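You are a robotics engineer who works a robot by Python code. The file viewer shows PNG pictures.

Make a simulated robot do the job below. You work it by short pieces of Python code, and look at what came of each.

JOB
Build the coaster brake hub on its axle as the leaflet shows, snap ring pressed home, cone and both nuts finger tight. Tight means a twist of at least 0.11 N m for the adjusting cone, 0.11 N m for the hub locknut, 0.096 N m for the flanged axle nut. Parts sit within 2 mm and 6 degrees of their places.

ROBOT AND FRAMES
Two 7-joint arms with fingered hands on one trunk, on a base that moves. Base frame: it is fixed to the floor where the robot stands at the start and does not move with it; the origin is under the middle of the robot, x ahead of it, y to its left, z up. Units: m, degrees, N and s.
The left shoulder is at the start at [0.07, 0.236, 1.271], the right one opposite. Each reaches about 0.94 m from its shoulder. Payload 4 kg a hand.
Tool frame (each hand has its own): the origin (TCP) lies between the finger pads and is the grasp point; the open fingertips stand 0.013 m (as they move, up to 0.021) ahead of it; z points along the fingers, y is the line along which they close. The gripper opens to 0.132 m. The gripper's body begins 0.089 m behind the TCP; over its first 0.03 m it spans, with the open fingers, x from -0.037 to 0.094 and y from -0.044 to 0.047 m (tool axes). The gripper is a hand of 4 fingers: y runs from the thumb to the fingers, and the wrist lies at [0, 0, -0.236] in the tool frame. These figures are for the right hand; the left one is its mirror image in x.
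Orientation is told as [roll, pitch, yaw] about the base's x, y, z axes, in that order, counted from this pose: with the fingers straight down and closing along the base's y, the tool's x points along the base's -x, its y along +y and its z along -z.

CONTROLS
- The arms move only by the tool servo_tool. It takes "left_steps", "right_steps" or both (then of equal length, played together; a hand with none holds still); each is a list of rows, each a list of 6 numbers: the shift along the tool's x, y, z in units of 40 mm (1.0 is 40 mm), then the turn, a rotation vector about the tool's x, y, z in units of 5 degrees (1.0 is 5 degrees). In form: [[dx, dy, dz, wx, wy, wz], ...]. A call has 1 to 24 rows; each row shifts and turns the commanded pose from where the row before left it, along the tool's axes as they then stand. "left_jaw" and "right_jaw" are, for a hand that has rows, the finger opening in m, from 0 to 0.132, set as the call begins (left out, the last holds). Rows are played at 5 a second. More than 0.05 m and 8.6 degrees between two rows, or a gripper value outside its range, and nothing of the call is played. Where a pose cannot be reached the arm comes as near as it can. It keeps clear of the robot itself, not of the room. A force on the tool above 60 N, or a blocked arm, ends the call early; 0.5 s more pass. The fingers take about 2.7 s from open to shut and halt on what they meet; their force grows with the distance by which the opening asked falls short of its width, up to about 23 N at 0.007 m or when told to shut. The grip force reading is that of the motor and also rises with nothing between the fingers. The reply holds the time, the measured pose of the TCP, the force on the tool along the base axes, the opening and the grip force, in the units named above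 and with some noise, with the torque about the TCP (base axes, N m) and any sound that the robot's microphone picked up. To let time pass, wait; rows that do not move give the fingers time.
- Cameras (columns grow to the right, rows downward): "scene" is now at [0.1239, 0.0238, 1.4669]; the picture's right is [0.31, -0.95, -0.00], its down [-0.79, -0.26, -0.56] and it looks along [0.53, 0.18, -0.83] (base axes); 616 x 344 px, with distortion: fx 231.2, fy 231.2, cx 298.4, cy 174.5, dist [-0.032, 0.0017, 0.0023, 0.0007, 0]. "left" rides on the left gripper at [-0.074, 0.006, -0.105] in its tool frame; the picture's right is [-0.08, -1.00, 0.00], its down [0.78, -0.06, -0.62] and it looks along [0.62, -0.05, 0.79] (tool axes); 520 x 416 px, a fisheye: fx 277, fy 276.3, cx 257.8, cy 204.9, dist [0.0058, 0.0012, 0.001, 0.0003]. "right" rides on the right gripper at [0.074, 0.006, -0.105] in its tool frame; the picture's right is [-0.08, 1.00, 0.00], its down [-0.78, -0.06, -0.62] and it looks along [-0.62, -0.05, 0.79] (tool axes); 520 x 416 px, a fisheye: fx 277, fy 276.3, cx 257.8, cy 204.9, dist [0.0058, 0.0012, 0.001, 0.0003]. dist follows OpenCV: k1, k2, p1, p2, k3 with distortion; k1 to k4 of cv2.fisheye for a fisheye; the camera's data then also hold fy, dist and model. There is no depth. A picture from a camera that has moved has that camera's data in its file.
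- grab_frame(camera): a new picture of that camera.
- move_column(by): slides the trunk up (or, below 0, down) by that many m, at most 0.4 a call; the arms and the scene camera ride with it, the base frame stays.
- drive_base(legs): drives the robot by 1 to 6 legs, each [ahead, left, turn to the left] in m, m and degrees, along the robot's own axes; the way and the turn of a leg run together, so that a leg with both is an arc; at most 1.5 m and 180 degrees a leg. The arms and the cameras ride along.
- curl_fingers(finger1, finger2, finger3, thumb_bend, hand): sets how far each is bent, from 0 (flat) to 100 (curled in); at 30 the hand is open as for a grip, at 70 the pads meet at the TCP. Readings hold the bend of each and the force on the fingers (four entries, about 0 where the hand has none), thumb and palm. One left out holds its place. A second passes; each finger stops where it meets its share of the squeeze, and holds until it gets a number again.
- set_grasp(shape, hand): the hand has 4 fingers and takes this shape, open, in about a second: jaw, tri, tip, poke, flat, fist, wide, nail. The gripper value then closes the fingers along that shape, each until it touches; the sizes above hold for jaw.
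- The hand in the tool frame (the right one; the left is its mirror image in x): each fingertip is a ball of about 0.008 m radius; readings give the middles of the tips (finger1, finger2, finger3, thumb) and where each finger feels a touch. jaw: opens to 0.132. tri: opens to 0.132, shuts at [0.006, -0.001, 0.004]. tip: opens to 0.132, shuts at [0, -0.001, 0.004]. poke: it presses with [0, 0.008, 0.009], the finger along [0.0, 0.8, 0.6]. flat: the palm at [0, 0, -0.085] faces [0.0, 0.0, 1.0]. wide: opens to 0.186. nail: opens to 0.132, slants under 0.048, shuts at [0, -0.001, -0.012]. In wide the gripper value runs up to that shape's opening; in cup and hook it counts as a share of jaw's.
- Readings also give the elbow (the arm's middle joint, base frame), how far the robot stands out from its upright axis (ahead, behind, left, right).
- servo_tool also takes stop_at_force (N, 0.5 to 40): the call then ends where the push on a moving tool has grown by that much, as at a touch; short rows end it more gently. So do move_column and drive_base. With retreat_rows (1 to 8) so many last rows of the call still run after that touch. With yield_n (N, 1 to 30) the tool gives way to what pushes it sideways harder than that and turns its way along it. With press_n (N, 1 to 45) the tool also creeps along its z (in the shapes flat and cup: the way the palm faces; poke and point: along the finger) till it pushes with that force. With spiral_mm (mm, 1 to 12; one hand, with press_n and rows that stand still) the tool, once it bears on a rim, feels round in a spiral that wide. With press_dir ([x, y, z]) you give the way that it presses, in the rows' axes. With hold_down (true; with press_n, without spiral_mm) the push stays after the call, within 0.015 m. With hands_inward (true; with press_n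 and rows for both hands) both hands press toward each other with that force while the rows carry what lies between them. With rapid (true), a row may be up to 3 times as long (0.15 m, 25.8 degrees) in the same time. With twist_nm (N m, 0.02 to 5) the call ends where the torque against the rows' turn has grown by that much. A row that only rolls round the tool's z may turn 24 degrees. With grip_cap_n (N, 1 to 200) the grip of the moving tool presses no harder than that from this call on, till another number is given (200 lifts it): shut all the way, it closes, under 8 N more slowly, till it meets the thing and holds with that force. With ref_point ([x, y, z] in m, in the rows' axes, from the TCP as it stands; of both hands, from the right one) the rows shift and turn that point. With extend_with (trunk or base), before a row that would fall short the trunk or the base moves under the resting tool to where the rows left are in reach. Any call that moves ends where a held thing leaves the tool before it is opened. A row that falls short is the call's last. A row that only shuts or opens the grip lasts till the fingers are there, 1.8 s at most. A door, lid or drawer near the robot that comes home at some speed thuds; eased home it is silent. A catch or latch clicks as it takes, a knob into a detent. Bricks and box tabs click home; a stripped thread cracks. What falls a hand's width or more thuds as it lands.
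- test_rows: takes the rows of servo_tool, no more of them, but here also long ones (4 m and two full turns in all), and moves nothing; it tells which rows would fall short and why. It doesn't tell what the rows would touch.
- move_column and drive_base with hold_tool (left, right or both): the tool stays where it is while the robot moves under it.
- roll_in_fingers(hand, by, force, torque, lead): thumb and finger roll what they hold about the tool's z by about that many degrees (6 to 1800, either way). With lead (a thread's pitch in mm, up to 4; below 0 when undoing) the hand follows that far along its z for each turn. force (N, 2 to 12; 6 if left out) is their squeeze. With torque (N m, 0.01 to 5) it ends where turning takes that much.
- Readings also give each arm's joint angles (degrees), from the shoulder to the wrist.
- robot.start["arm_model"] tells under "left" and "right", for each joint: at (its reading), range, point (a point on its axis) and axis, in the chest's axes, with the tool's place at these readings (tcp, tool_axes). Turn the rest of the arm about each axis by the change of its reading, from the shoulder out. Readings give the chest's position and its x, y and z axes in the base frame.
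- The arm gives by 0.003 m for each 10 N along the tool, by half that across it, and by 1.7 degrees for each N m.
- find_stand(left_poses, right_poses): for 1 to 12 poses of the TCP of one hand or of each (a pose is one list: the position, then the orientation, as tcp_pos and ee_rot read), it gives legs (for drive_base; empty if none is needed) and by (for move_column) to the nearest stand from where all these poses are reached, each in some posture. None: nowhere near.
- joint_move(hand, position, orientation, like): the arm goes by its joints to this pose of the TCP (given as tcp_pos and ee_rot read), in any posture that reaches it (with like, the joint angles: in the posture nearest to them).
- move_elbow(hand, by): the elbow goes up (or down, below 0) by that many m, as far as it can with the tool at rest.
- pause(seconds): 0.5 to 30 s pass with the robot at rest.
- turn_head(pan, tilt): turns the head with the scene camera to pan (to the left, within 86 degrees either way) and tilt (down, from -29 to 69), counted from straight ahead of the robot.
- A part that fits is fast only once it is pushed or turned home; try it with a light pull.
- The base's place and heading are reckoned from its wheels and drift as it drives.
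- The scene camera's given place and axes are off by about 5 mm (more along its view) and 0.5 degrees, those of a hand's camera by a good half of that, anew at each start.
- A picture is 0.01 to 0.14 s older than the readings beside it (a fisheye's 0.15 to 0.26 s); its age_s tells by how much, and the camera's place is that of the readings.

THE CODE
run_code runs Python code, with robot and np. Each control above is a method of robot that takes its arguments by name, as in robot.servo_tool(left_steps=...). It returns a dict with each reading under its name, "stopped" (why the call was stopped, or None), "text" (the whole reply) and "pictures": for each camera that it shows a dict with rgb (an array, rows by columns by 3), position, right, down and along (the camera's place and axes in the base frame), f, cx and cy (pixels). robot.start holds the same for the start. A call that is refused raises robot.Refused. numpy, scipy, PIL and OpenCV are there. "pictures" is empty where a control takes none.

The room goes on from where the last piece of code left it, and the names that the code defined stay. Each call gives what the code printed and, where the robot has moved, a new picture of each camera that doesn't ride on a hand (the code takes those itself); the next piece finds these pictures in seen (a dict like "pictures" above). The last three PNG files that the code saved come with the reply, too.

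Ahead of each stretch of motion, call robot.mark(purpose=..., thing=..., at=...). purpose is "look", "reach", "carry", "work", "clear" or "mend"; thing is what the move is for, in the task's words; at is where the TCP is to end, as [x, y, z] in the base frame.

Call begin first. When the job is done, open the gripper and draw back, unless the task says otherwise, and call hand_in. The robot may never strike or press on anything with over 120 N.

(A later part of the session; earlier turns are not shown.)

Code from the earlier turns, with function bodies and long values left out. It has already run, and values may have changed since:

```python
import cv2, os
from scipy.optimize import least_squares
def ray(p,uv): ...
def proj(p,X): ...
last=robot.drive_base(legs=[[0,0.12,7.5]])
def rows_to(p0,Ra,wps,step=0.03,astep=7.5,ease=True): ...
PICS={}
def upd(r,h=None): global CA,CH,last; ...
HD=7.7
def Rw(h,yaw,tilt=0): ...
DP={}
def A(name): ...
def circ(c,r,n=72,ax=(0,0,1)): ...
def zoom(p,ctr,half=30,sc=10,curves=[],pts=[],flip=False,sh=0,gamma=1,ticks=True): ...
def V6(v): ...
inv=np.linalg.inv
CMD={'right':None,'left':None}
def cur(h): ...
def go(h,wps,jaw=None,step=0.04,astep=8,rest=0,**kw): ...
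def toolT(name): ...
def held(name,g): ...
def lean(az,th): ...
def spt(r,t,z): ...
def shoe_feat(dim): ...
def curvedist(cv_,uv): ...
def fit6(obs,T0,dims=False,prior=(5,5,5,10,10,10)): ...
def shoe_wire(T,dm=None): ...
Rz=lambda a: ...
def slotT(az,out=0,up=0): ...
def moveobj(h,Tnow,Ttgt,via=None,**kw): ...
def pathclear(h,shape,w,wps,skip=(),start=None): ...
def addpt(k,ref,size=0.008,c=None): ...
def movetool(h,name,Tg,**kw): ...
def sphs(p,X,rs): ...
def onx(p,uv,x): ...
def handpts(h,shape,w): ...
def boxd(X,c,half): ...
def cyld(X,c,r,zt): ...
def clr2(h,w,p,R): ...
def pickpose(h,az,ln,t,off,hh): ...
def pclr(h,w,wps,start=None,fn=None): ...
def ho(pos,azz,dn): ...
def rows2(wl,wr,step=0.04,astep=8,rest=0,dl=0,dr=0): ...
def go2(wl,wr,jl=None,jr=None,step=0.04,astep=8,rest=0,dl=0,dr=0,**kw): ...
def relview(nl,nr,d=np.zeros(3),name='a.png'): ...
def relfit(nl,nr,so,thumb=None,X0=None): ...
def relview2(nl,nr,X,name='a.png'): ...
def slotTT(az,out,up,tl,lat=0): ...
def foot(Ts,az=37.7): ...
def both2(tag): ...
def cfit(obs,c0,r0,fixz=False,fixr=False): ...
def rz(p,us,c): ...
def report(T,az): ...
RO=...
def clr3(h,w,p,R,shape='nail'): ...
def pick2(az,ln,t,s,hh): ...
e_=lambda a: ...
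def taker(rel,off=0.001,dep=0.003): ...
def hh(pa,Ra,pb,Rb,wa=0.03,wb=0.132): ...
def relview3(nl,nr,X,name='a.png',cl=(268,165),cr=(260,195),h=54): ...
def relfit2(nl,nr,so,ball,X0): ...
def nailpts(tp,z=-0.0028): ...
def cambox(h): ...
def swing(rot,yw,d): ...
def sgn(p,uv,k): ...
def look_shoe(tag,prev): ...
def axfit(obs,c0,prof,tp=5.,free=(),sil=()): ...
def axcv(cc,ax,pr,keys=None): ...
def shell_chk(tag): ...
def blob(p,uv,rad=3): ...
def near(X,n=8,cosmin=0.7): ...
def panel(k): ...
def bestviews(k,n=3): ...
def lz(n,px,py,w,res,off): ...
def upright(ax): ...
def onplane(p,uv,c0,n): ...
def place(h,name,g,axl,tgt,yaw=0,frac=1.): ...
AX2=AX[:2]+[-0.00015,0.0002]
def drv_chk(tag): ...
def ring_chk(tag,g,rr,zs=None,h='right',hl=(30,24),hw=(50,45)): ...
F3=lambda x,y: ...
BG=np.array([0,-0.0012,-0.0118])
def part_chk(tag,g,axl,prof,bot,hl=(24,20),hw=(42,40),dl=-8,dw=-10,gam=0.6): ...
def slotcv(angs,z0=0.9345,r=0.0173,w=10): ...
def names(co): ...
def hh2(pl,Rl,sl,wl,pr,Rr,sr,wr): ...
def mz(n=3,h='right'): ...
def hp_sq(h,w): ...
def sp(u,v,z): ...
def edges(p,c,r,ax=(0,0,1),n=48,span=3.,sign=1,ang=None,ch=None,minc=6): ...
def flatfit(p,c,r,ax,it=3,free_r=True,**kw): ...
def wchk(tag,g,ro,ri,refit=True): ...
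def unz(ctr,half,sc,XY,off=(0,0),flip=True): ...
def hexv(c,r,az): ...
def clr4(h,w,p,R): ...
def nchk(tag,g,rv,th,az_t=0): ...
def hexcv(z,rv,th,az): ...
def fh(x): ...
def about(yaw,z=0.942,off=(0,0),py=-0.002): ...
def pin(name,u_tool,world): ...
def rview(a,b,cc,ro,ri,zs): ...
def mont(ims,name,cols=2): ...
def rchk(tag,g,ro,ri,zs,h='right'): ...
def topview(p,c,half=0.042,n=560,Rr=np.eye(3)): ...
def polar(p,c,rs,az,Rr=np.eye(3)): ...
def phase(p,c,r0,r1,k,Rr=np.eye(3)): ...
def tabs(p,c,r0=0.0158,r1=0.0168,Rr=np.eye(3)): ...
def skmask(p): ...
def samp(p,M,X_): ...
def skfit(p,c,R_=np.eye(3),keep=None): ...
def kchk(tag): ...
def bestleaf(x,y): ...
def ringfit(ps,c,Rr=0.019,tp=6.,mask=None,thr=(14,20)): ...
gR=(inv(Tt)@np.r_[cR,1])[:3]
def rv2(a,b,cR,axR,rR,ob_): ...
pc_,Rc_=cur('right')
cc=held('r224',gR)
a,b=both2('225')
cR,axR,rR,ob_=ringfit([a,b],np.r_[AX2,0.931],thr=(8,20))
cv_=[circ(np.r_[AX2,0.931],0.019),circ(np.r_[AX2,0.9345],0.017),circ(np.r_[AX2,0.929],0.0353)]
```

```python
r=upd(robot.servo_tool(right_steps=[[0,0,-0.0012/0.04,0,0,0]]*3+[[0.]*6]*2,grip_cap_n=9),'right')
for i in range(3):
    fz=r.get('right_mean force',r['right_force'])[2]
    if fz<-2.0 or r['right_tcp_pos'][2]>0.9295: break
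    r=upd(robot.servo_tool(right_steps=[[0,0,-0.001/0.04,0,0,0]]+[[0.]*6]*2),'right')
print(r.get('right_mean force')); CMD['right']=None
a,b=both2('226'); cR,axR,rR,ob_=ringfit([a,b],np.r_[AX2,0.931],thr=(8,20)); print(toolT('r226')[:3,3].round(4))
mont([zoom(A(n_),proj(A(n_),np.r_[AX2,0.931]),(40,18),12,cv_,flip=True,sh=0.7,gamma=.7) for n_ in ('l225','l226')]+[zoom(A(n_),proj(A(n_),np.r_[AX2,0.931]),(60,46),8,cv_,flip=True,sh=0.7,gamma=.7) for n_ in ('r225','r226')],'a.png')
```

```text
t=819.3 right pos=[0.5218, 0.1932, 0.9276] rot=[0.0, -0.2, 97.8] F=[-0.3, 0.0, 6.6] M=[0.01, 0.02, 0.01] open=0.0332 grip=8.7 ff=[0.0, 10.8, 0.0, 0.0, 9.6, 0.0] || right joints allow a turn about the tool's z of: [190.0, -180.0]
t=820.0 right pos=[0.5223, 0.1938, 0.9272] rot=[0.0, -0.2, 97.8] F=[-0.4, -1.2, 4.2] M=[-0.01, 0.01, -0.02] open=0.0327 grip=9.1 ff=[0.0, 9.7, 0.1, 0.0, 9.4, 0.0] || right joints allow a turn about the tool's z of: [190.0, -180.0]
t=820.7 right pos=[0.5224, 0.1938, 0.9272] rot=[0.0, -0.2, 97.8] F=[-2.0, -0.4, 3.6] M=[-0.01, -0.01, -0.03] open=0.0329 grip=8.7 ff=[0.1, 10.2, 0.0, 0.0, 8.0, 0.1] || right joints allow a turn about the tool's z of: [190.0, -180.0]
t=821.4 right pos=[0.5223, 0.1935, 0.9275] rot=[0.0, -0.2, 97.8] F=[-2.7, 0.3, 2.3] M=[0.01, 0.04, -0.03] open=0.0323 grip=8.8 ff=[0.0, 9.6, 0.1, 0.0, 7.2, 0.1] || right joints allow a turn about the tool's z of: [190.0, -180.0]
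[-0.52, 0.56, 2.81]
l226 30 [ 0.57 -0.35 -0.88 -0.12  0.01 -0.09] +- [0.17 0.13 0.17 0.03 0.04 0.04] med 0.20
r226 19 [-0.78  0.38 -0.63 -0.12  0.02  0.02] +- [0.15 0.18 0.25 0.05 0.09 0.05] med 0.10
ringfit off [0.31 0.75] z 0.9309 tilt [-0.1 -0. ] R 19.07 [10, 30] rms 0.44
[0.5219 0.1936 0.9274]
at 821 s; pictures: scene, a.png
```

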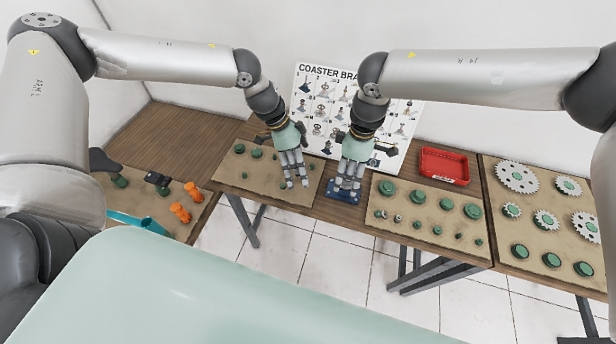

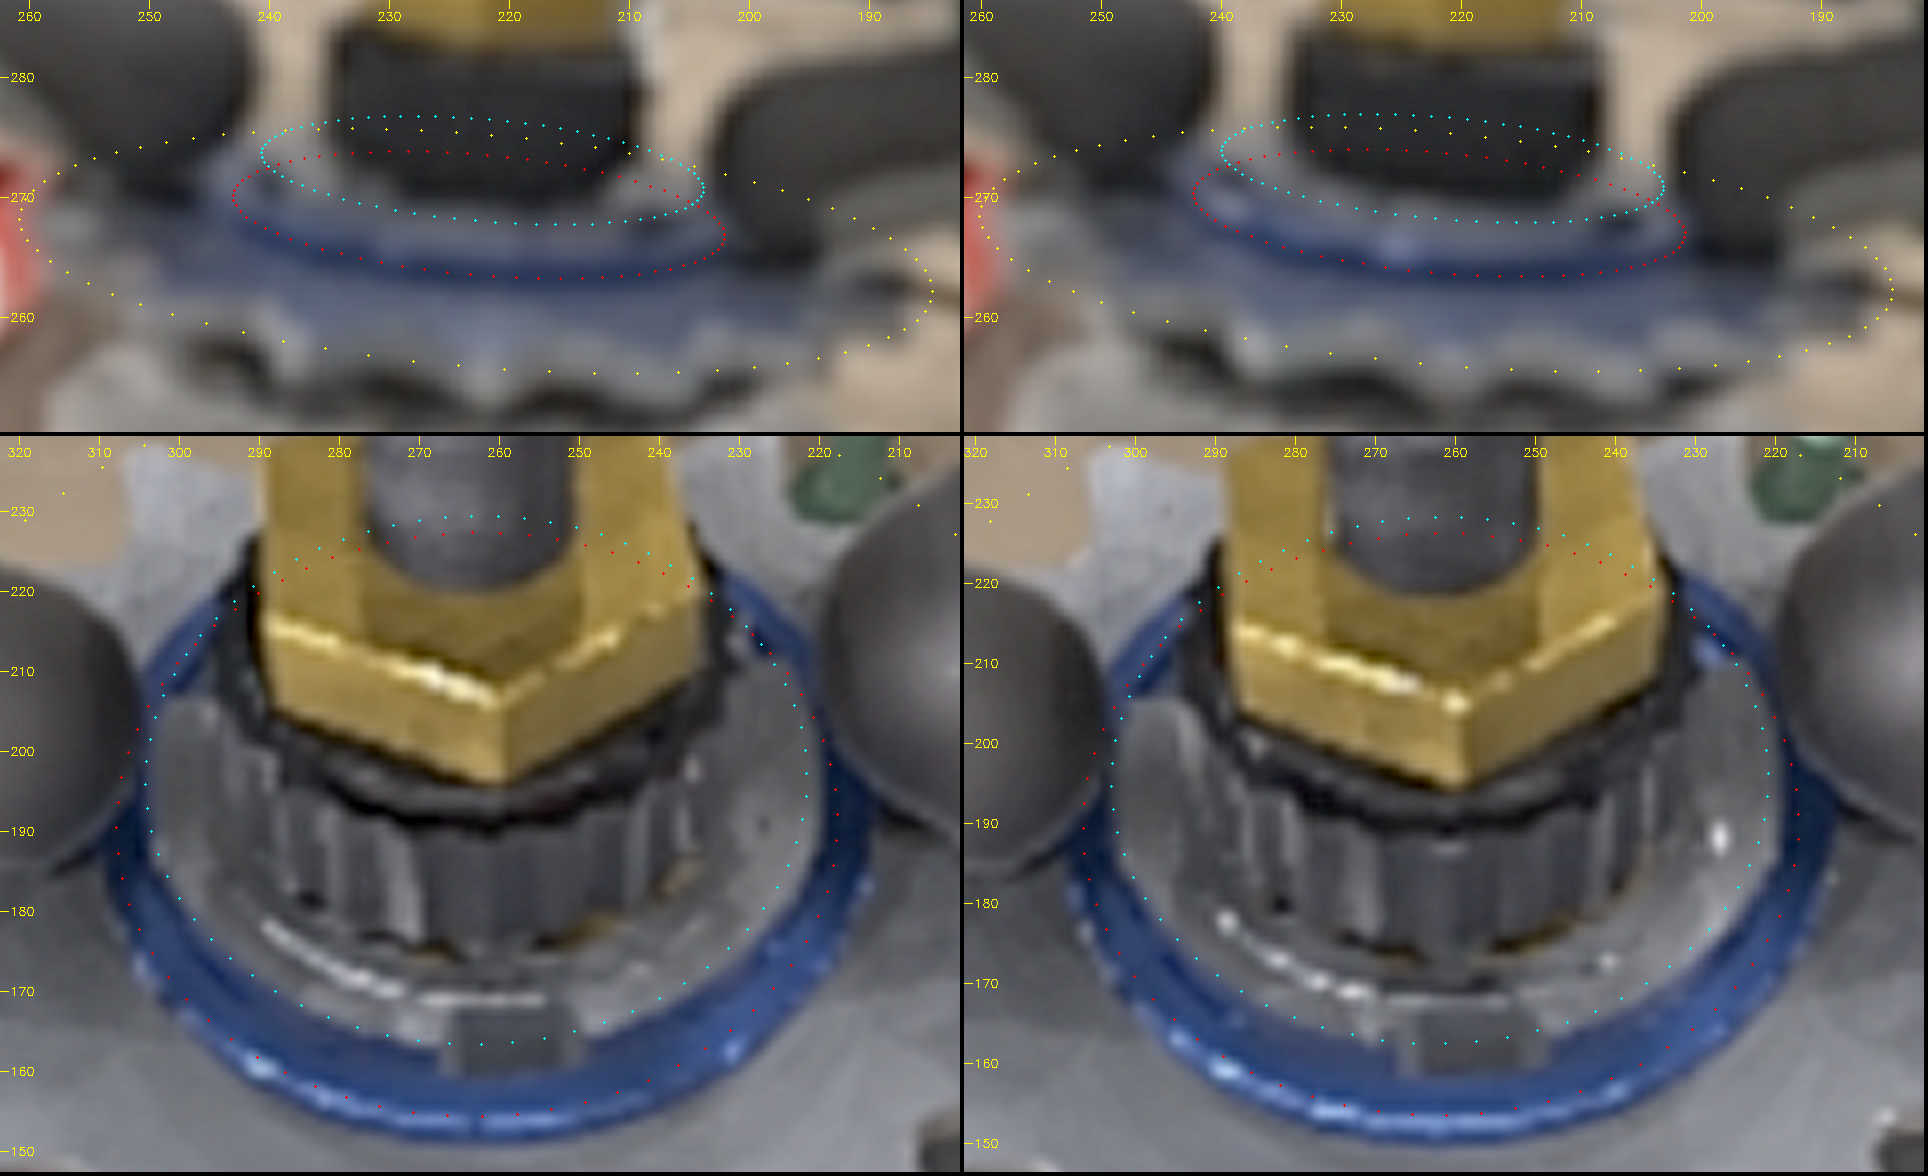

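```python
r=upd(robot.servo_tool(right_steps=[[0,0,-0.001/0.04,0,0,0]]*4+[[0.]*6]*2),'right'); CMD['right']=None
print(r.get('right_mean force'))
a,b=both2('227'); cR,axR,rR,ob_=ringfit([a,b],np.r_[AX2,0.931],thr=(8,20)); print(toolT('r227')[:3,3].round(4))
mont([zoom(A(n_),proj(A(n_),np.r_[AX2,0.931]),(40,18),12,cv_,flip=True,sh=0.7,gamma=.7) for n_ in ('l226','l227')]+[zoom(A(n_),proj(A(n_),np.r_[AX2,0.931]),(60,46),8,cv_,flip=True,sh=0.7,gamma=.7) for n_ in ('r226','r227')],'a.png')
```

```text
t=822.7 right pos=[0.523, 0.1938, 0.9306] rot=[0.1, -0.2, 97.8] F=[-1.1, -0.9, -4.9] M=[0.03, 0.0, 0.01] open=0.0304 grip=7.9 ff=[0.1, 6.9, 0.1, 0.0, 6.1, 0.0] || right joints allow a turn about the tool's z of: [180.0, -180.0]
[-0.48, -0.43, -4.55]
l227 32 [ 0.55  0.11 -0.88 -0.08  0.   -0.05] +- [0.17 0.13 0.16 0.03 0.04 0.04] med 0.21
r227 19 [-1.24 -0.26 -1.   -0.15  0.08  0.05] +- [0.15 0.16 0.25 0.05 0.09 0.05] med 0.08
ringfit off [0.15 1.03] z 0.9311 tilt [-0.5 -0.8] R 19.17 [3, 30] rms 0.38
[0.5215 0.1933 0.9295]
at 823 s; pictures: scene, a.png
```

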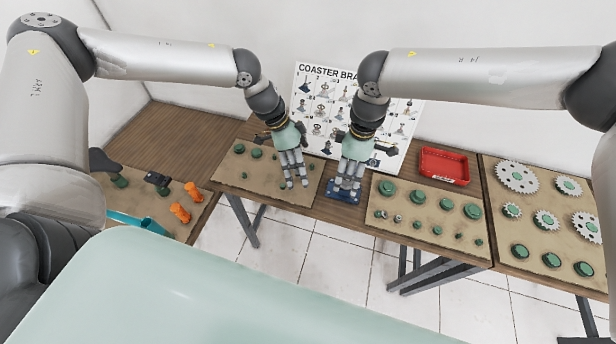

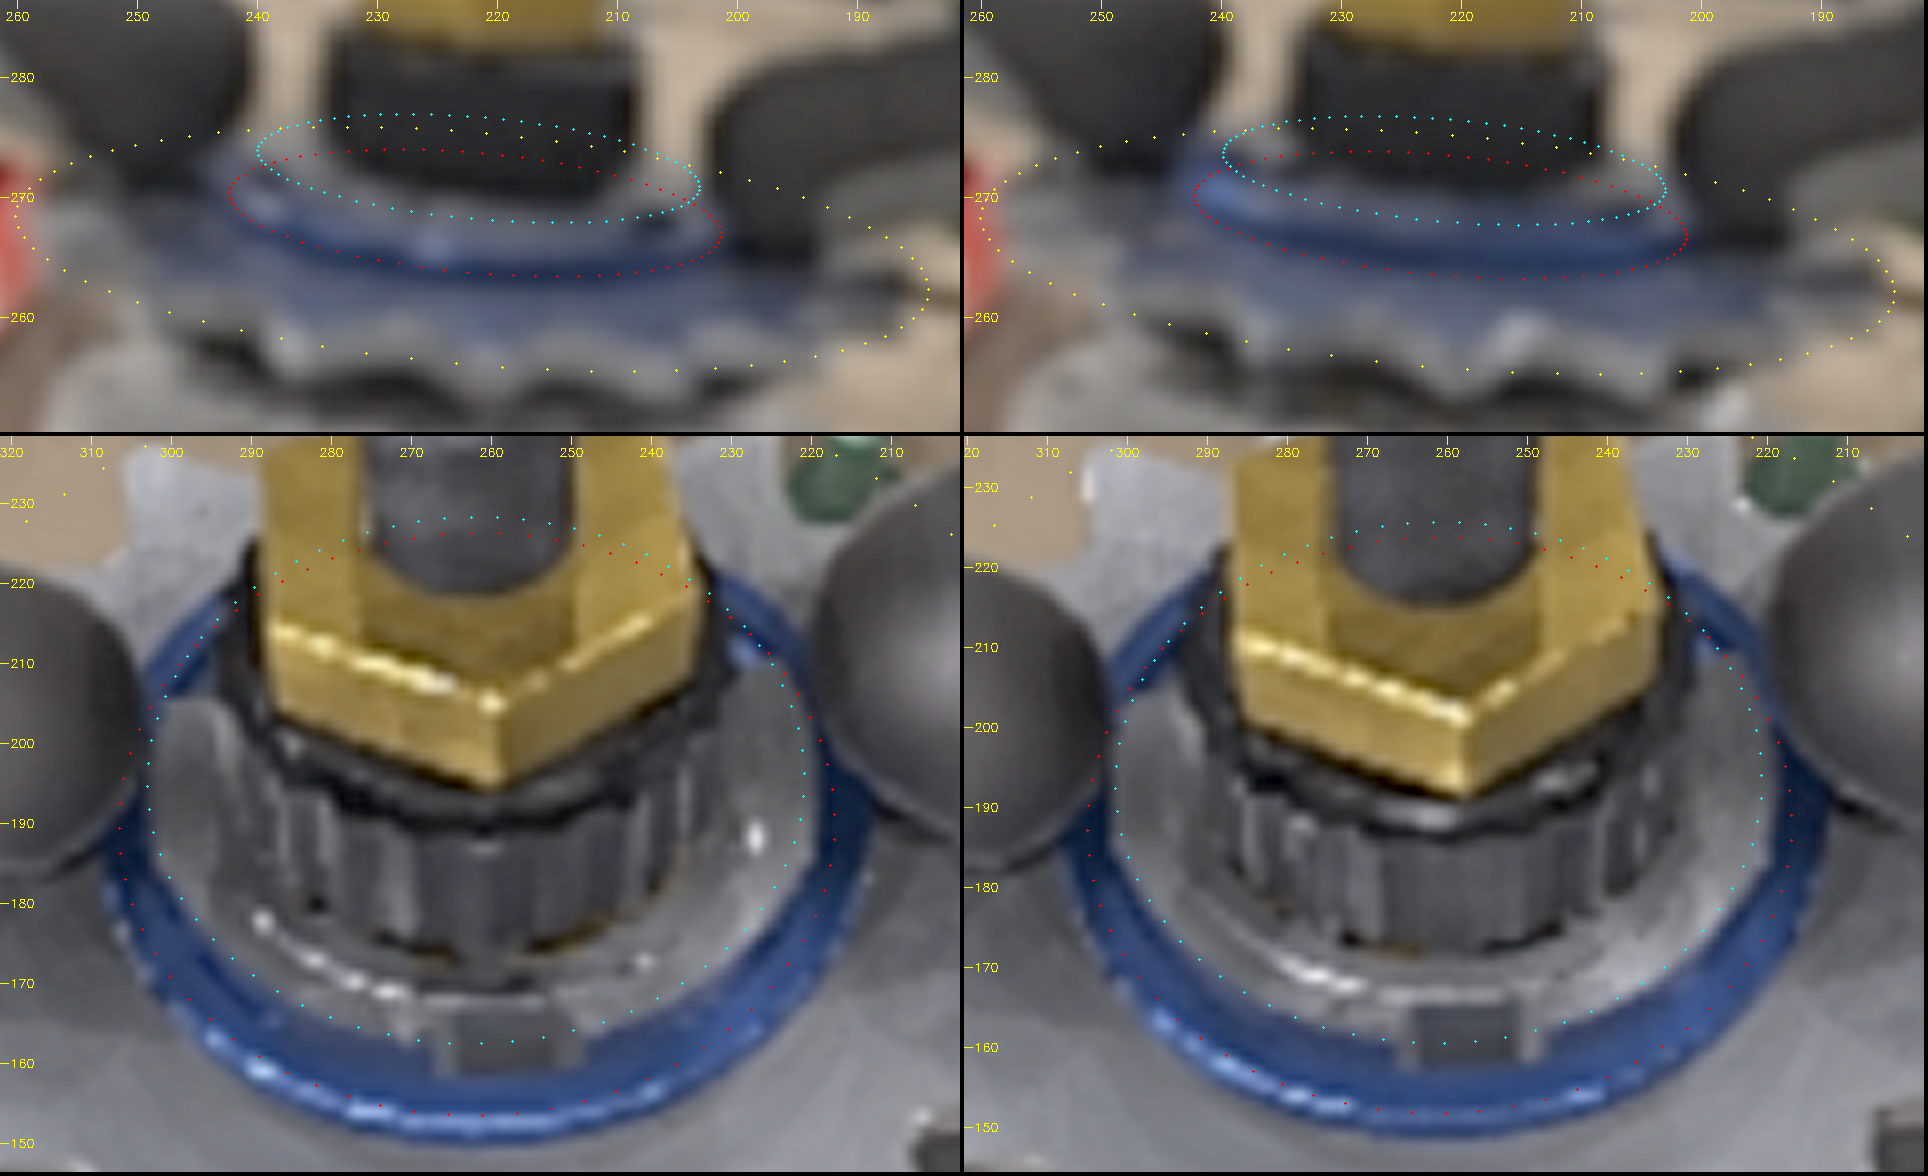

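```python
WS=np.array([0.4903,0.0498,0.817]); c_list=[]
for n_ in PICS:
    p=PICS[n_]
    if p.get('cam') in('left','right') and n_ in DP and np.any(DP[n_]):
        d=np.linalg.norm(p['position']-WS); u=proj(A(n_),WS)
        if d<0.27 and 25<u[0]<495 and 25<u[1]<390 and (WS-p['position'])@p['along']>0: c_list.append((round(d,3),n_,p['position'].round(2)))
c_list=sorted(c_list,key=lambda x:x[0]); sel_=[]
for d,n_,pp in c_list:
    if all(np.linalg.norm(pp-x[2])>0.02 for x in sel_): sel_.append((d,n_,pp))
print(sel_)
ims=[]
for d,n_,pp in sel_[:15]:
    hw=int(0.024*277/d); im=zoom(A(n_),proj(A(n_),WS),(hw,hw),max(2,int(190/hw)),flip=True,sh=.5,ticks=False); cv2.putText(im,n_,(5,15),0,.5,(255,255,0),1); ims.append(im)
mont(ims,'a.png',cols=5)
```

```text
[(np.float64(0.135), 'l93', array([0.57, 0.05, 0.92])), (np.float64(0.139), 'r174', array([0.45, 0.02, 0.95])), (np.float64(0.153), 'l92', array([0.57, 0.05, 0.95])), (np.float64(0.167), 'r211', array([ 0.59, -0.01,  0.94])), (np.float64(0.179), 'r210', array([ 0.59, -0.01,  0.96])), (np.float64(0.202), 'ax2', array([ 0.54, -0.04,  0.99])), (np.float64(0.203), 'r145', array([ 0.5 , -0.12,  0.92])), (np.float64(0.247), 'l32', array([0.43, 0.24, 0.96])), (np.float64(0.255), 'r124', array([ 0.6 , -0.11,  0.98])), (np.float64(0.263), 'l58', array([0.51, 0.23, 1.01]))]
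at 823 s; pictures: a.png
```

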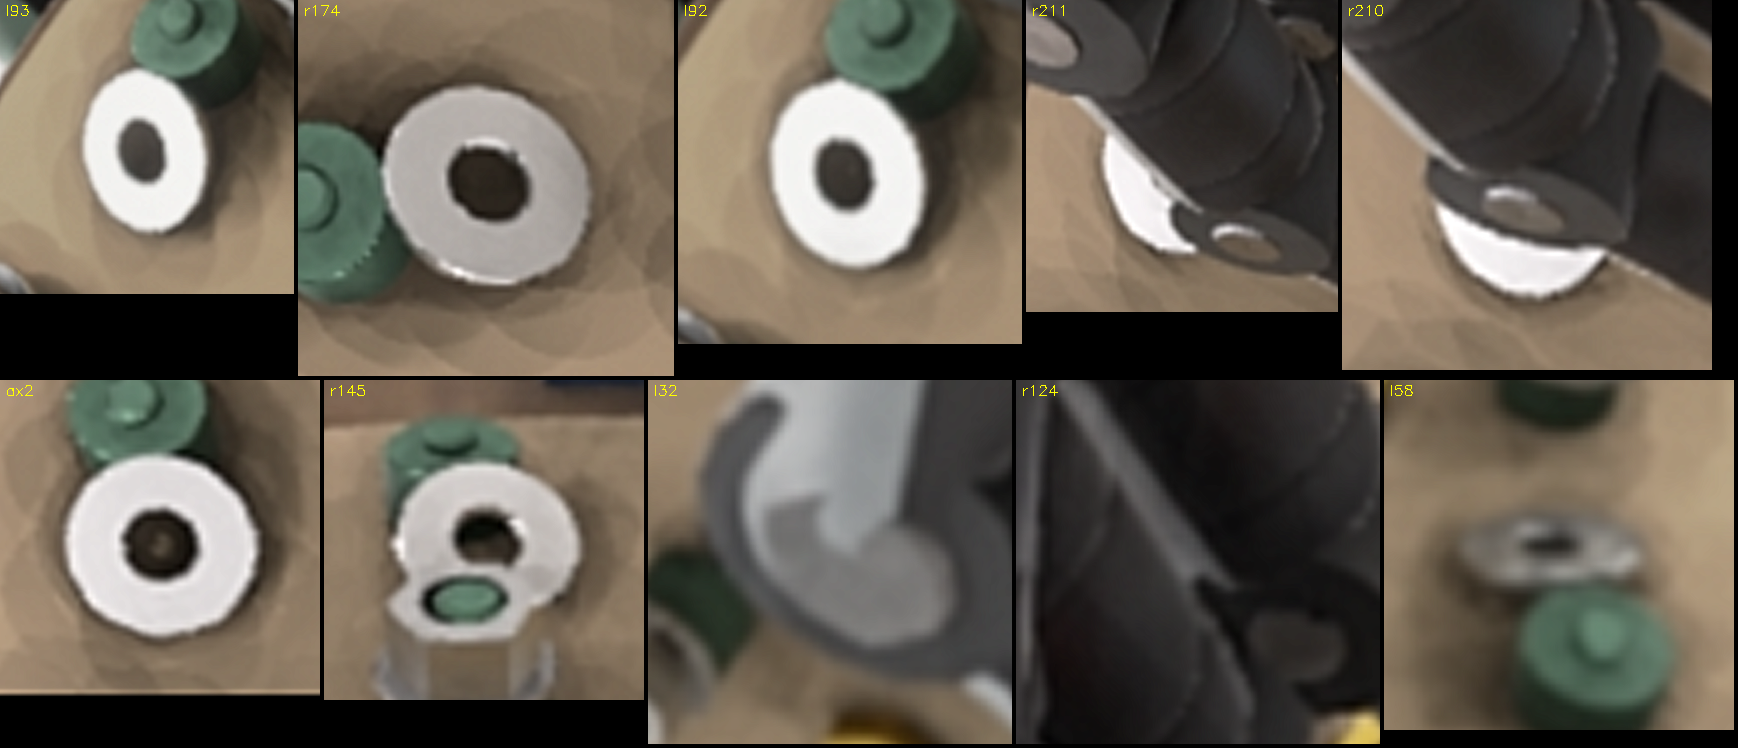

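```python
print(RO); print(cur('right'),cur('left')); print(list(PICS.keys())[-30:])
```

```text
{'pegS': (0.4857, 0.0694, 0.0105, 0.826), 'swash': (0.4903, 0.0498, 0.0125, 0.824), 'fnut': (0.4913, 0.0125, 0.0105, 0.834), 'sret': (0.5005, -0.0477, 0.0105, 0.828), 'pegE': (0.508, -0.1064, 0.0108, 0.826), 'pegSh': (0.5986, -0.0334, 0.027, 0.838), 'pegK': (0.5155, -0.164, 0.0065, 0.835), 'pegR': (0.523, -0.223, 0.0085, 0.828), 'snap': (0.611, -0.1255, 0.0195, 0.828), 'o2': (0.543, -0.326, 0.024, 0.832), 'o1': (0.675, -0.308, 0.029, 0.832), 'pegSk': (0.585, 0.066, 0.028, 0.831), 'pegC': (0.6205, -0.2017, 0.0255, 0.827)}
(array([0.523 , 0.1938, 0.9306]), array([[ 0.1357, -0.9907, -0.0022],
       [-0.9907, -0.1357,  0.0032],
       [-0.0035,  0.0017, -1.    ]])) (array([0.499, 0.332, 0.927]), array([[ 0.308 , -0.9415,  0.1371],
       [-0.8601, -0.3371, -0.3829],
       [ 0.4067,  0.    , -0.9135]]))
['r210', 'l211', 'r211', 'r212', 'r213', 'l214', 'r214', 'l215', 'r215', 'l216', 'r216', 'l217', 'r217', 'r218', 'r219', 'r220', 'l221', 'r221', 'l222', 'r222', 'l223', 'r223', 'l224', 'r224', 'l225', 'r225', 'l226', 'r226', 'l227', 'r227']
at 823 s; pictures: none, as the robot has not moved
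```

```python
names=['l93','r174','l92','ax2','r145','r151']
ims=[]
n0=np.array([0.08,-0.6,0.79]); n0/=np.linalg.norm(n0)
for nm in names:
    p=A(nm); d=np.linalg.norm(p['position']-WS); hw=int(0.03*277/d)+4
    print(nm,p['position'].round(3),round(d,3),hw, nm in DP)
    ims.append(zoom(p,proj(p,WS),(hw,hw),max(3,int(300/hw)),[circ(WS,0.0122,48,n0)],sh=0.5,gamma=.8))
mont(ims,'a.png',3)
```

```text
l93 [0.576 0.053 0.926] 0.139 63 True
r174 [0.458 0.014 0.94 ] 0.132 66 True
l92 [0.575 0.051 0.949] 0.157 56 True
ax2 [ 0.544 -0.029  0.988] 0.196 46 True
r145 [ 0.505 -0.116  0.917] 0.194 46 True
r151 [ 0.524 -0.233  0.948] 0.314 30 True
at 823 s; pictures: a.png
```

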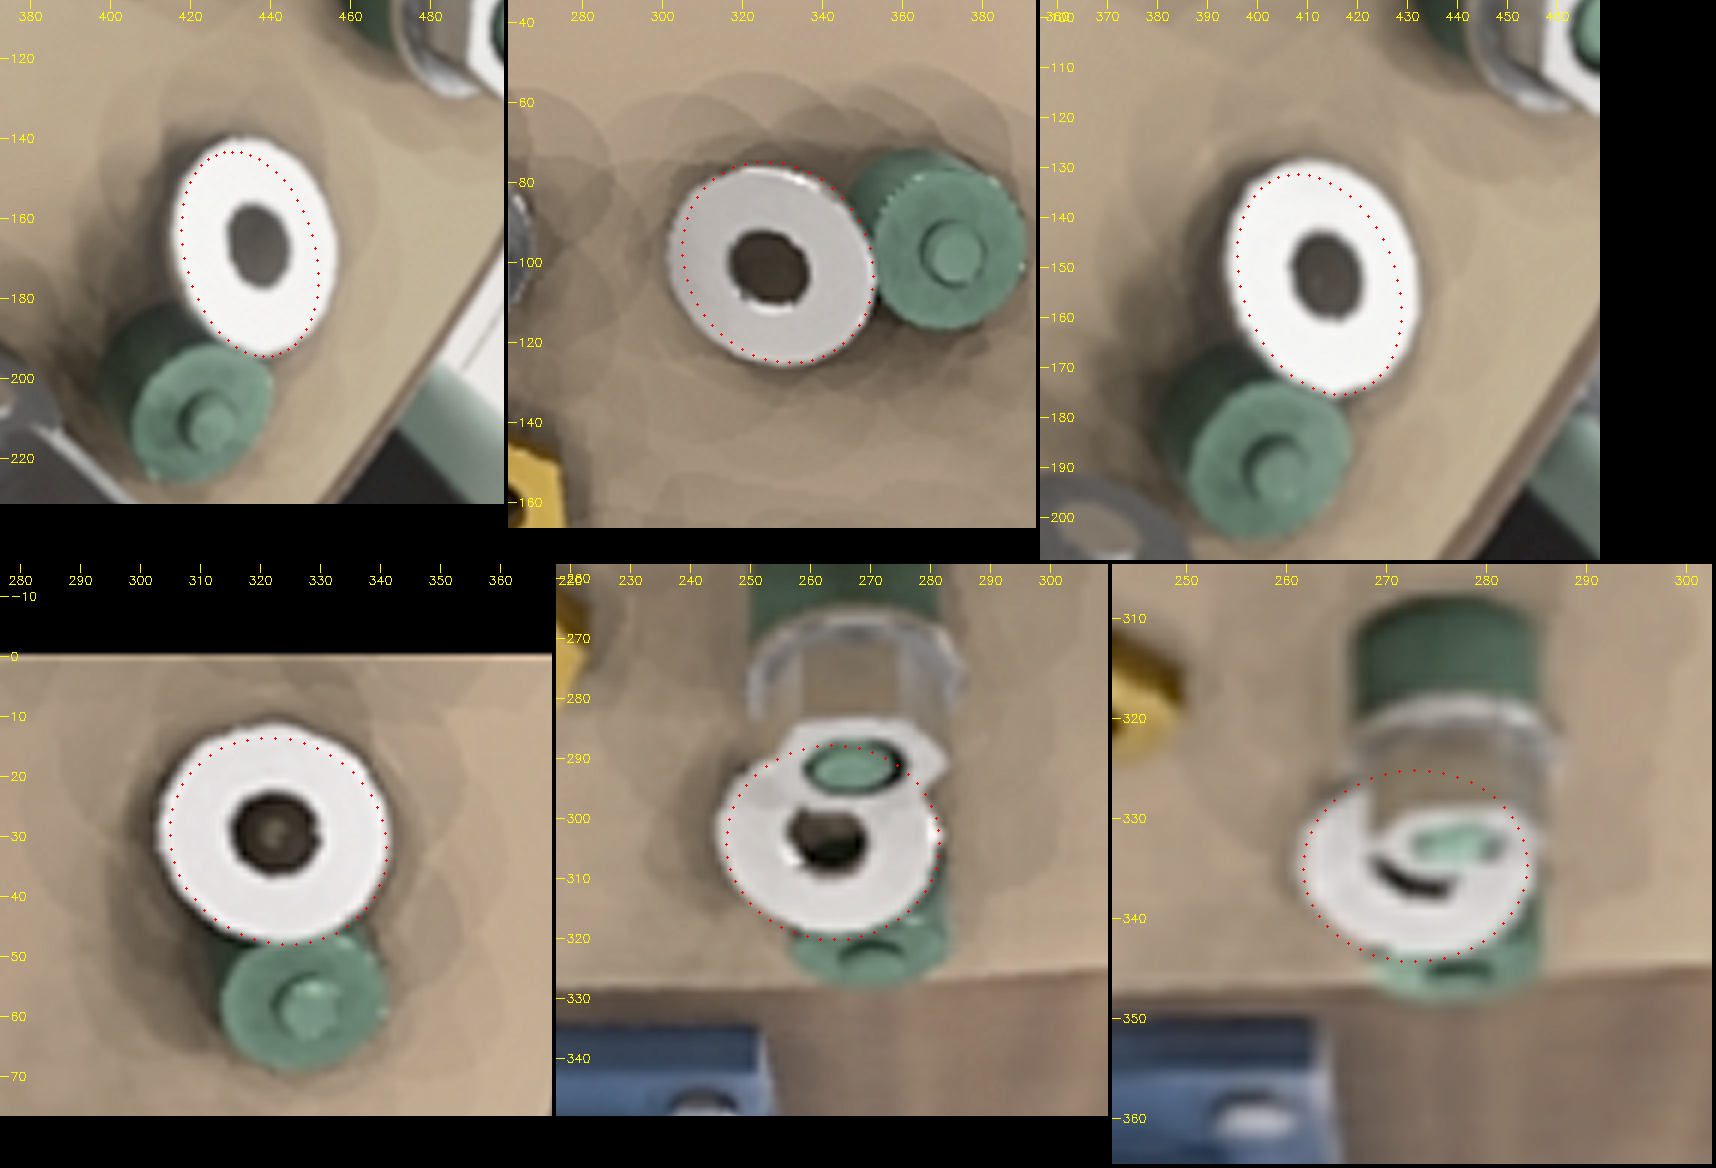

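```python
def discfit(ps,c,nrm,ro,ri,th=0.0015,ch=(0,0,1),it=3,span=4.,skip=None,hole=True):
    c=np.array(c,float); nrm=np.array(nrm,float)/np.linalg.norm(nrm)
    for k in range(it):
        obs=[]
        for i,p in enumerate(ps):
            Eo=edges(p,c,ro,nrm,n=60,span=span if k==0 else 2.5,sign=-1,ch=ch,minc=8,ang=(skip[i] if skip and skip[i] else None))
            Ei=edges(p,c,ri,nrm,n=30,span=span*.7 if k==0 else 2.,sign=1,ch=ch,minc=8) if hole else np.zeros((0,2))
            obs.append((Eo,Ei))
        e1=np.cross(nrm,[1,0,0.01]); e1/=np.linalg.norm(e1); e2=np.cross(nrm,e1)
        def mk(x):
            n_=nrm+np.radians(x[3])*e1+np.radians(x[4])*e2; return c+x[:3]/1000,n_/np.linalg.norm(n_),ro+x[5]/1000,ri+x[6]/1000
        def fn(x):
            cc,n_,r1,r2=mk(x); o=[]
            for p,(Eo,Ei) in zip(ps,obs):
                sc_=277/np.linalg.norm(cc-p['position'])
                for E_,rr_,op in ((Eo,r1,np.minimum),(Ei,r2,np.maximum)):
                    if not len(E_): continue
                    d=np.atleast_2d(ray(p,E_)); rs=[]
                    for c2 in (cc,cc-n_*th):
                        Xp=p['position']+d*(((c2-p['position'])@n_)/(d@n_))[:,None]; rs.append(np.linalg.norm(Xp-c2,axis=1)-rr_)
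                    o.append(op(rs[0],rs[1])*sc_/.4)
            return np.r_[np.concatenate(o),x[:3]/10,x[3:5]/20,x[5:]/2]
        s=least_squares(fn,np.zeros(7),loss='soft_l1'); c,nrm,ro,ri=mk(s.x)
    print('disc top centre',(c*1000).round(2),'n',nrm.round(3),'tilt %.1f az %.1f'%(np.degrees(np.arccos(abs(nrm[2]))),np.degrees(np.arctan2(nrm[1],nrm[0]))),'ro %.2f ri %.2f'%(ro*1000,ri*1000),'rms',(s.fun[:-7].std()*.4).round(2),'sd',np.sqrt(np.diag(inv(s.jac.T@s.jac))).round(2))
    return c,nrm,ro,ri
ps=[A(nm) for nm in ['l93','r174','l92','ax2']]
cW,nW,roW,riW=discfit(ps,WS+[0,-0.0008,0.0003],n0,0.0128,0.005)
ims=[]
for nm in names:
    p=A(nm); d=np.linalg.norm(p['position']-WS); hw=int(0.025*277/d)+4
    ims.append(zoom(p,proj(p,WS),(hw,hw),max(3,int(320/hw)),[circ(cW,roW,48,nW),circ(cW,riW,24,nW),circ(cW-nW*.0015,roW,48,nW)],sh=0.5,gamma=.8))
mont(ims,'a.png',3)
```

```text
disc top centre [491.01  48.56 818.2 ] n [ 0.179 -0.474  0.862] tilt 30.4 az -69.3 ro 12.27 ri 5.21 rms 0.42 sd [0.03 0.02 0.05 0.37 0.29 0.02 0.03]
at 823 s; pictures: a.png
```

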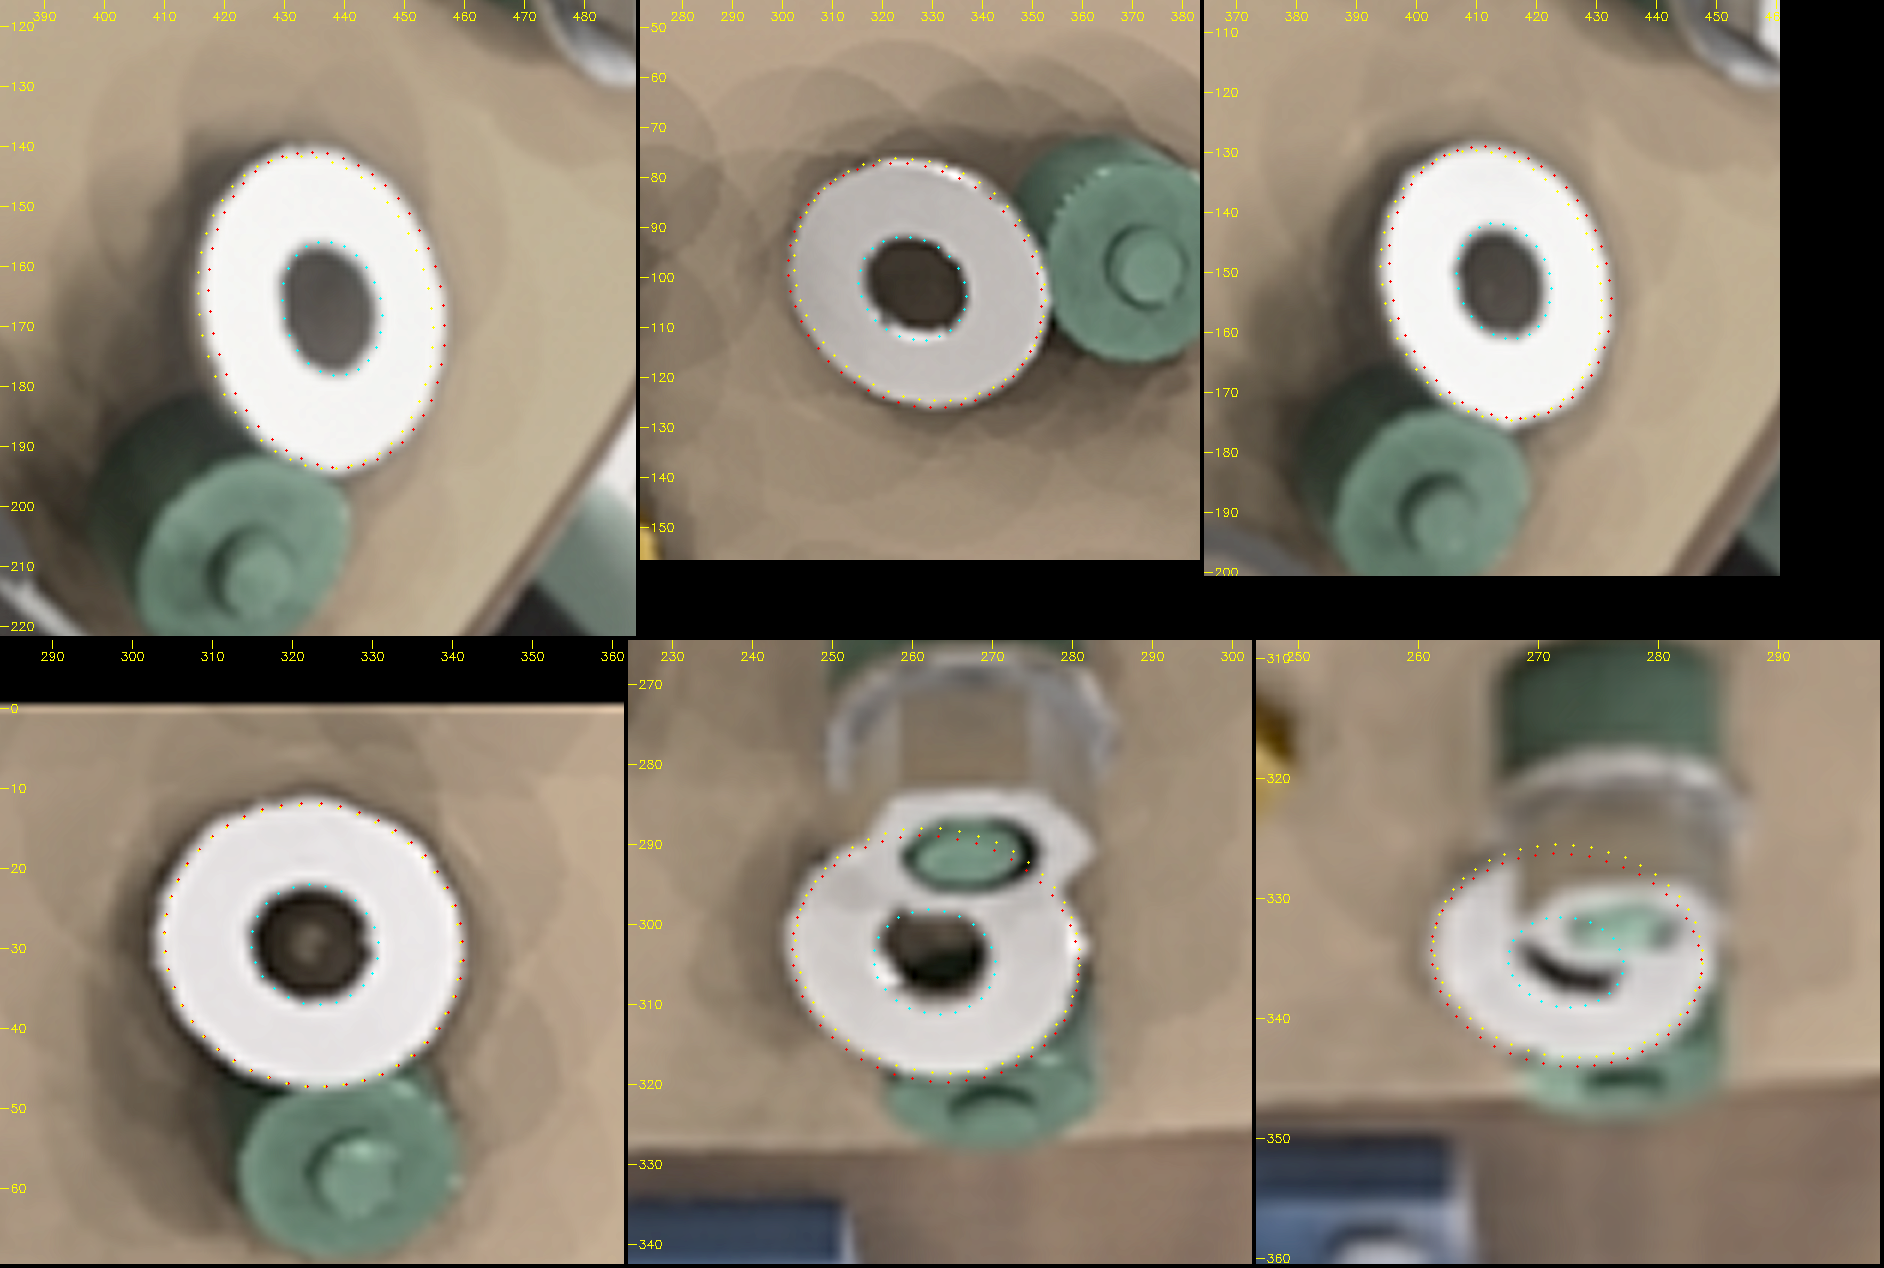

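```python
RS=Rw('right',110.7-HD,30.0); print(RS[:,2],nW)
cWm=cW-nW*0.001
gS=BG+[0,0,0.002]    # washer mid-plane 2 mm beyond the ball centres
pS=cWm-RS@gS; print('grip TCP',pS.round(4),'ball centres',(pS+RS@BG).round(4))
for w in (0.040,0.0246): print(w,{k:v for k,v in clr4('right',w,pS,RS).items() if v<30}, clr3('right',w,pS,RS)['mat'])
p0,R_0=cur('right')
pre=pS+nW*0.022
wpsS=[(p0+[0,0,0.013],R_0,0.007),(np.array([0.519,0.150,0.946]),R_0,0.025),(np.array([0.503,0.075,0.905]),Rw('right',98,18),0.035),(pre,RS,0.03)]
pclr('right',0.040,wpsS,fn=clr4)
rows=rows_to(p0,R_0,wpsS,0.04,8); print(len(rows)); print(robot.test_rows(right_steps=rows)['text'][:600])
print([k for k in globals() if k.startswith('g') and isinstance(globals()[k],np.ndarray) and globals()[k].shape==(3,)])
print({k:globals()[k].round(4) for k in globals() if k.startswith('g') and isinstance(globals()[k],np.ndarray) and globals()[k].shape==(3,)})
print(last['text'])
```

```text
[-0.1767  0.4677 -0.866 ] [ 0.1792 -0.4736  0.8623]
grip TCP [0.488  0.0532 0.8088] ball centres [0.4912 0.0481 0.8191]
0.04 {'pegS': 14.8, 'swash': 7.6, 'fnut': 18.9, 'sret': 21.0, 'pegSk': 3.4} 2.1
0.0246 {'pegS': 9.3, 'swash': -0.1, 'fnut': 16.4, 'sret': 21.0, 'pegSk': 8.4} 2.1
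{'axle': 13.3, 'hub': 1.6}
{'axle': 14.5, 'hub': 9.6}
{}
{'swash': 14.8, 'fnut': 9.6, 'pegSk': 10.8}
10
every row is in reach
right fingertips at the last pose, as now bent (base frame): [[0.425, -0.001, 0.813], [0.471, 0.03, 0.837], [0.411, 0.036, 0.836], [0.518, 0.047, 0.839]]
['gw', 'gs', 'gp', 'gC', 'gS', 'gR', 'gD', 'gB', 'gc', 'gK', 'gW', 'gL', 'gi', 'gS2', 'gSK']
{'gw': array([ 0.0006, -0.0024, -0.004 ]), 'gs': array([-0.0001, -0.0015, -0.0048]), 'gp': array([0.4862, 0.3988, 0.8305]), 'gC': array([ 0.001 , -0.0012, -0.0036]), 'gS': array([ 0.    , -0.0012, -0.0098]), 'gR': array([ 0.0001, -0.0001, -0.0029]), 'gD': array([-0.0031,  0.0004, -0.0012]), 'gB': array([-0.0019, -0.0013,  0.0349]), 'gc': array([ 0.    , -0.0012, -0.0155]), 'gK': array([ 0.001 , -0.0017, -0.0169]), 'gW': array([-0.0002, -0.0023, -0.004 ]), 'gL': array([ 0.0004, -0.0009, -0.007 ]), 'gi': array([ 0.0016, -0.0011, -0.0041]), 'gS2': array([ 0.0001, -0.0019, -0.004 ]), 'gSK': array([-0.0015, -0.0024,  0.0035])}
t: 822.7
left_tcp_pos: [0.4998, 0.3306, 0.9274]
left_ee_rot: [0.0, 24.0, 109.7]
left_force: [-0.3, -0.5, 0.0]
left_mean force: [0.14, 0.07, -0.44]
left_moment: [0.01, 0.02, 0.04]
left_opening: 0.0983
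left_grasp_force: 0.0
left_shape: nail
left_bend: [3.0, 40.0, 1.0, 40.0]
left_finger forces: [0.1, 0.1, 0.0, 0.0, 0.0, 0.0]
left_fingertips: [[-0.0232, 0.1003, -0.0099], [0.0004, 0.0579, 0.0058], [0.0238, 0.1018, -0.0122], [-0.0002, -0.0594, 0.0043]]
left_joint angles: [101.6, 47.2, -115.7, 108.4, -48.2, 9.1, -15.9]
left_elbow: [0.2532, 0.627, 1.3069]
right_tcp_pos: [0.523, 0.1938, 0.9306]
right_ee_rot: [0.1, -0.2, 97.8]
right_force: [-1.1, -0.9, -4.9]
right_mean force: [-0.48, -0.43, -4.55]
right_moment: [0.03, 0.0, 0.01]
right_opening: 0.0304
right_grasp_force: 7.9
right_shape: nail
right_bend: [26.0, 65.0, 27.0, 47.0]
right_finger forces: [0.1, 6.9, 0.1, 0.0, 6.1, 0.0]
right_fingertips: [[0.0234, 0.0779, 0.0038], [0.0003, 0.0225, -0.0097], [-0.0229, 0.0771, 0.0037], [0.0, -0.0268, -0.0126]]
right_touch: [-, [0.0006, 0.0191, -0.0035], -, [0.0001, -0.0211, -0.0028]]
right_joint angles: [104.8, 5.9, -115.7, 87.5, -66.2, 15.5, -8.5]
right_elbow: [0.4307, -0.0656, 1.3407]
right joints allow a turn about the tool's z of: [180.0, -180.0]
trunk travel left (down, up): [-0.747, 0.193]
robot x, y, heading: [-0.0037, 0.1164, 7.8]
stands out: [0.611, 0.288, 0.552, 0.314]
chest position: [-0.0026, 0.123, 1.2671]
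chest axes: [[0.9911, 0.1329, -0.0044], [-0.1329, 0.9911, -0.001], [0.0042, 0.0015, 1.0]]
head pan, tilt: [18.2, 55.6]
at 823 s; pictures: scene
```

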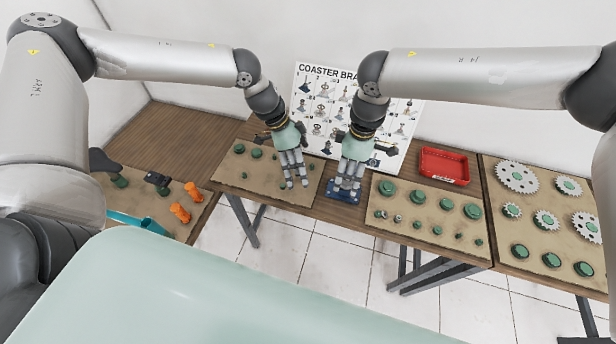

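```python
p0,R_0=cur('right')
pre=pS+[0.001,-0.004,0.022]
w1=[(p0+[0,0,-0.0006],R_0),(p0+[0,0,-0.0007],R_0),(p0+[0,0,0.014],R_0,0.008),(np.array([0.519,0.150,0.947]),R_0,0.025)]
w2=[(np.array([0.501,0.078,0.900]),Rw('right',98,18),0.035),(pre+[0.002,-0.002,0.018],RS,0.025),(pre,RS,0.01)]
pclr('right',0.034,w2,start=w1[-1][:2],fn=clr4)
robot.mark(purpose='clear',thing='snap ring',at=[0.519,0.150,0.947])
r=go('right',w1,jaw=0.041,stop_at_force=None) if False else go('right',w1,jaw=0.041)
if not r['stopped']:
    robot.mark(purpose='reach',thing='silver washer',at=[float(v) for v in pS.round(4)])
    r=go('right',w2,jaw=0.034,rest=1)
a,b=both2('228')
print(r['right_fingertips'])
cv_=[circ(np.r_[AX2,0.931],0.019),circ(np.r_[AX2,0.929],0.03)]
mont([zoom(a,proj(a,np.r_[AX2,0.935]),(70,55),7,cv_,flip=True,sh=0.6,gamma=.8),zoom(b,proj(b,cW),(70,55),7,[circ(cW,roW,48,nW),circ(cW,riW,24,nW)],flip=True,sh=0.6,gamma=.8)],'a.png')
```

```text
{}
{'fnut': 23.2}
{'pegS': 19.6, 'swash': 13.1, 'fnut': 15.1, 'pegSk': 16.1}
t=826.0 right pos=[0.5176, 0.1499, 0.9483] rot=[-0.1, -0.3, 97.8] F=[0.7, 0.4, -0.8] M=[-0.03, 0.01, 0.01] open=0.041 grip=0.0 ff=[0.0, 0.0, 0.0, 0.0, 0.0, 0.0] || right joints allow a turn about the tool's z of: [180.0, -180.0]
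   read-cmd [-1.4 -0.1  1.3  0.1 -0.2 -0. ]
t=828.9 right pos=[0.4873, 0.049, 0.8311] rot=[-0.6, -29.8, 111.1] F=[0.5, -1.0, -0.2] M=[0.03, 0.01, 0.0] open=0.0339 grip=0.1 ff=[0.1, 0.0, 0.1, 0.1, 0.0, 0.1] || right joints allow a turn about the tool's z of: [230.0, -130.0]
   read-cmd [-1.7 -0.2  0.3 -0.  -0.6  0.1]
l228 31 [ 0.57 -0.91 -1.25 -0.05 -0.04 -0.09] +- [0.17 0.12 0.17 0.03 0.05 0.04] med 0.16
r228 10 [-0.59 -0.04 -0.14 -0.06 -0.27  0.23] +- [0.49 0.56 0.46 0.1  0.11 0.1 ] med 0.08
[[0.0226, 0.1033, -0.0118], [0.0, 0.0237, -0.0104], [-0.0229, 0.1016, -0.0099], [0.0009, -0.0275, -0.0115]]
at 829 s; pictures: scene, a.png
```

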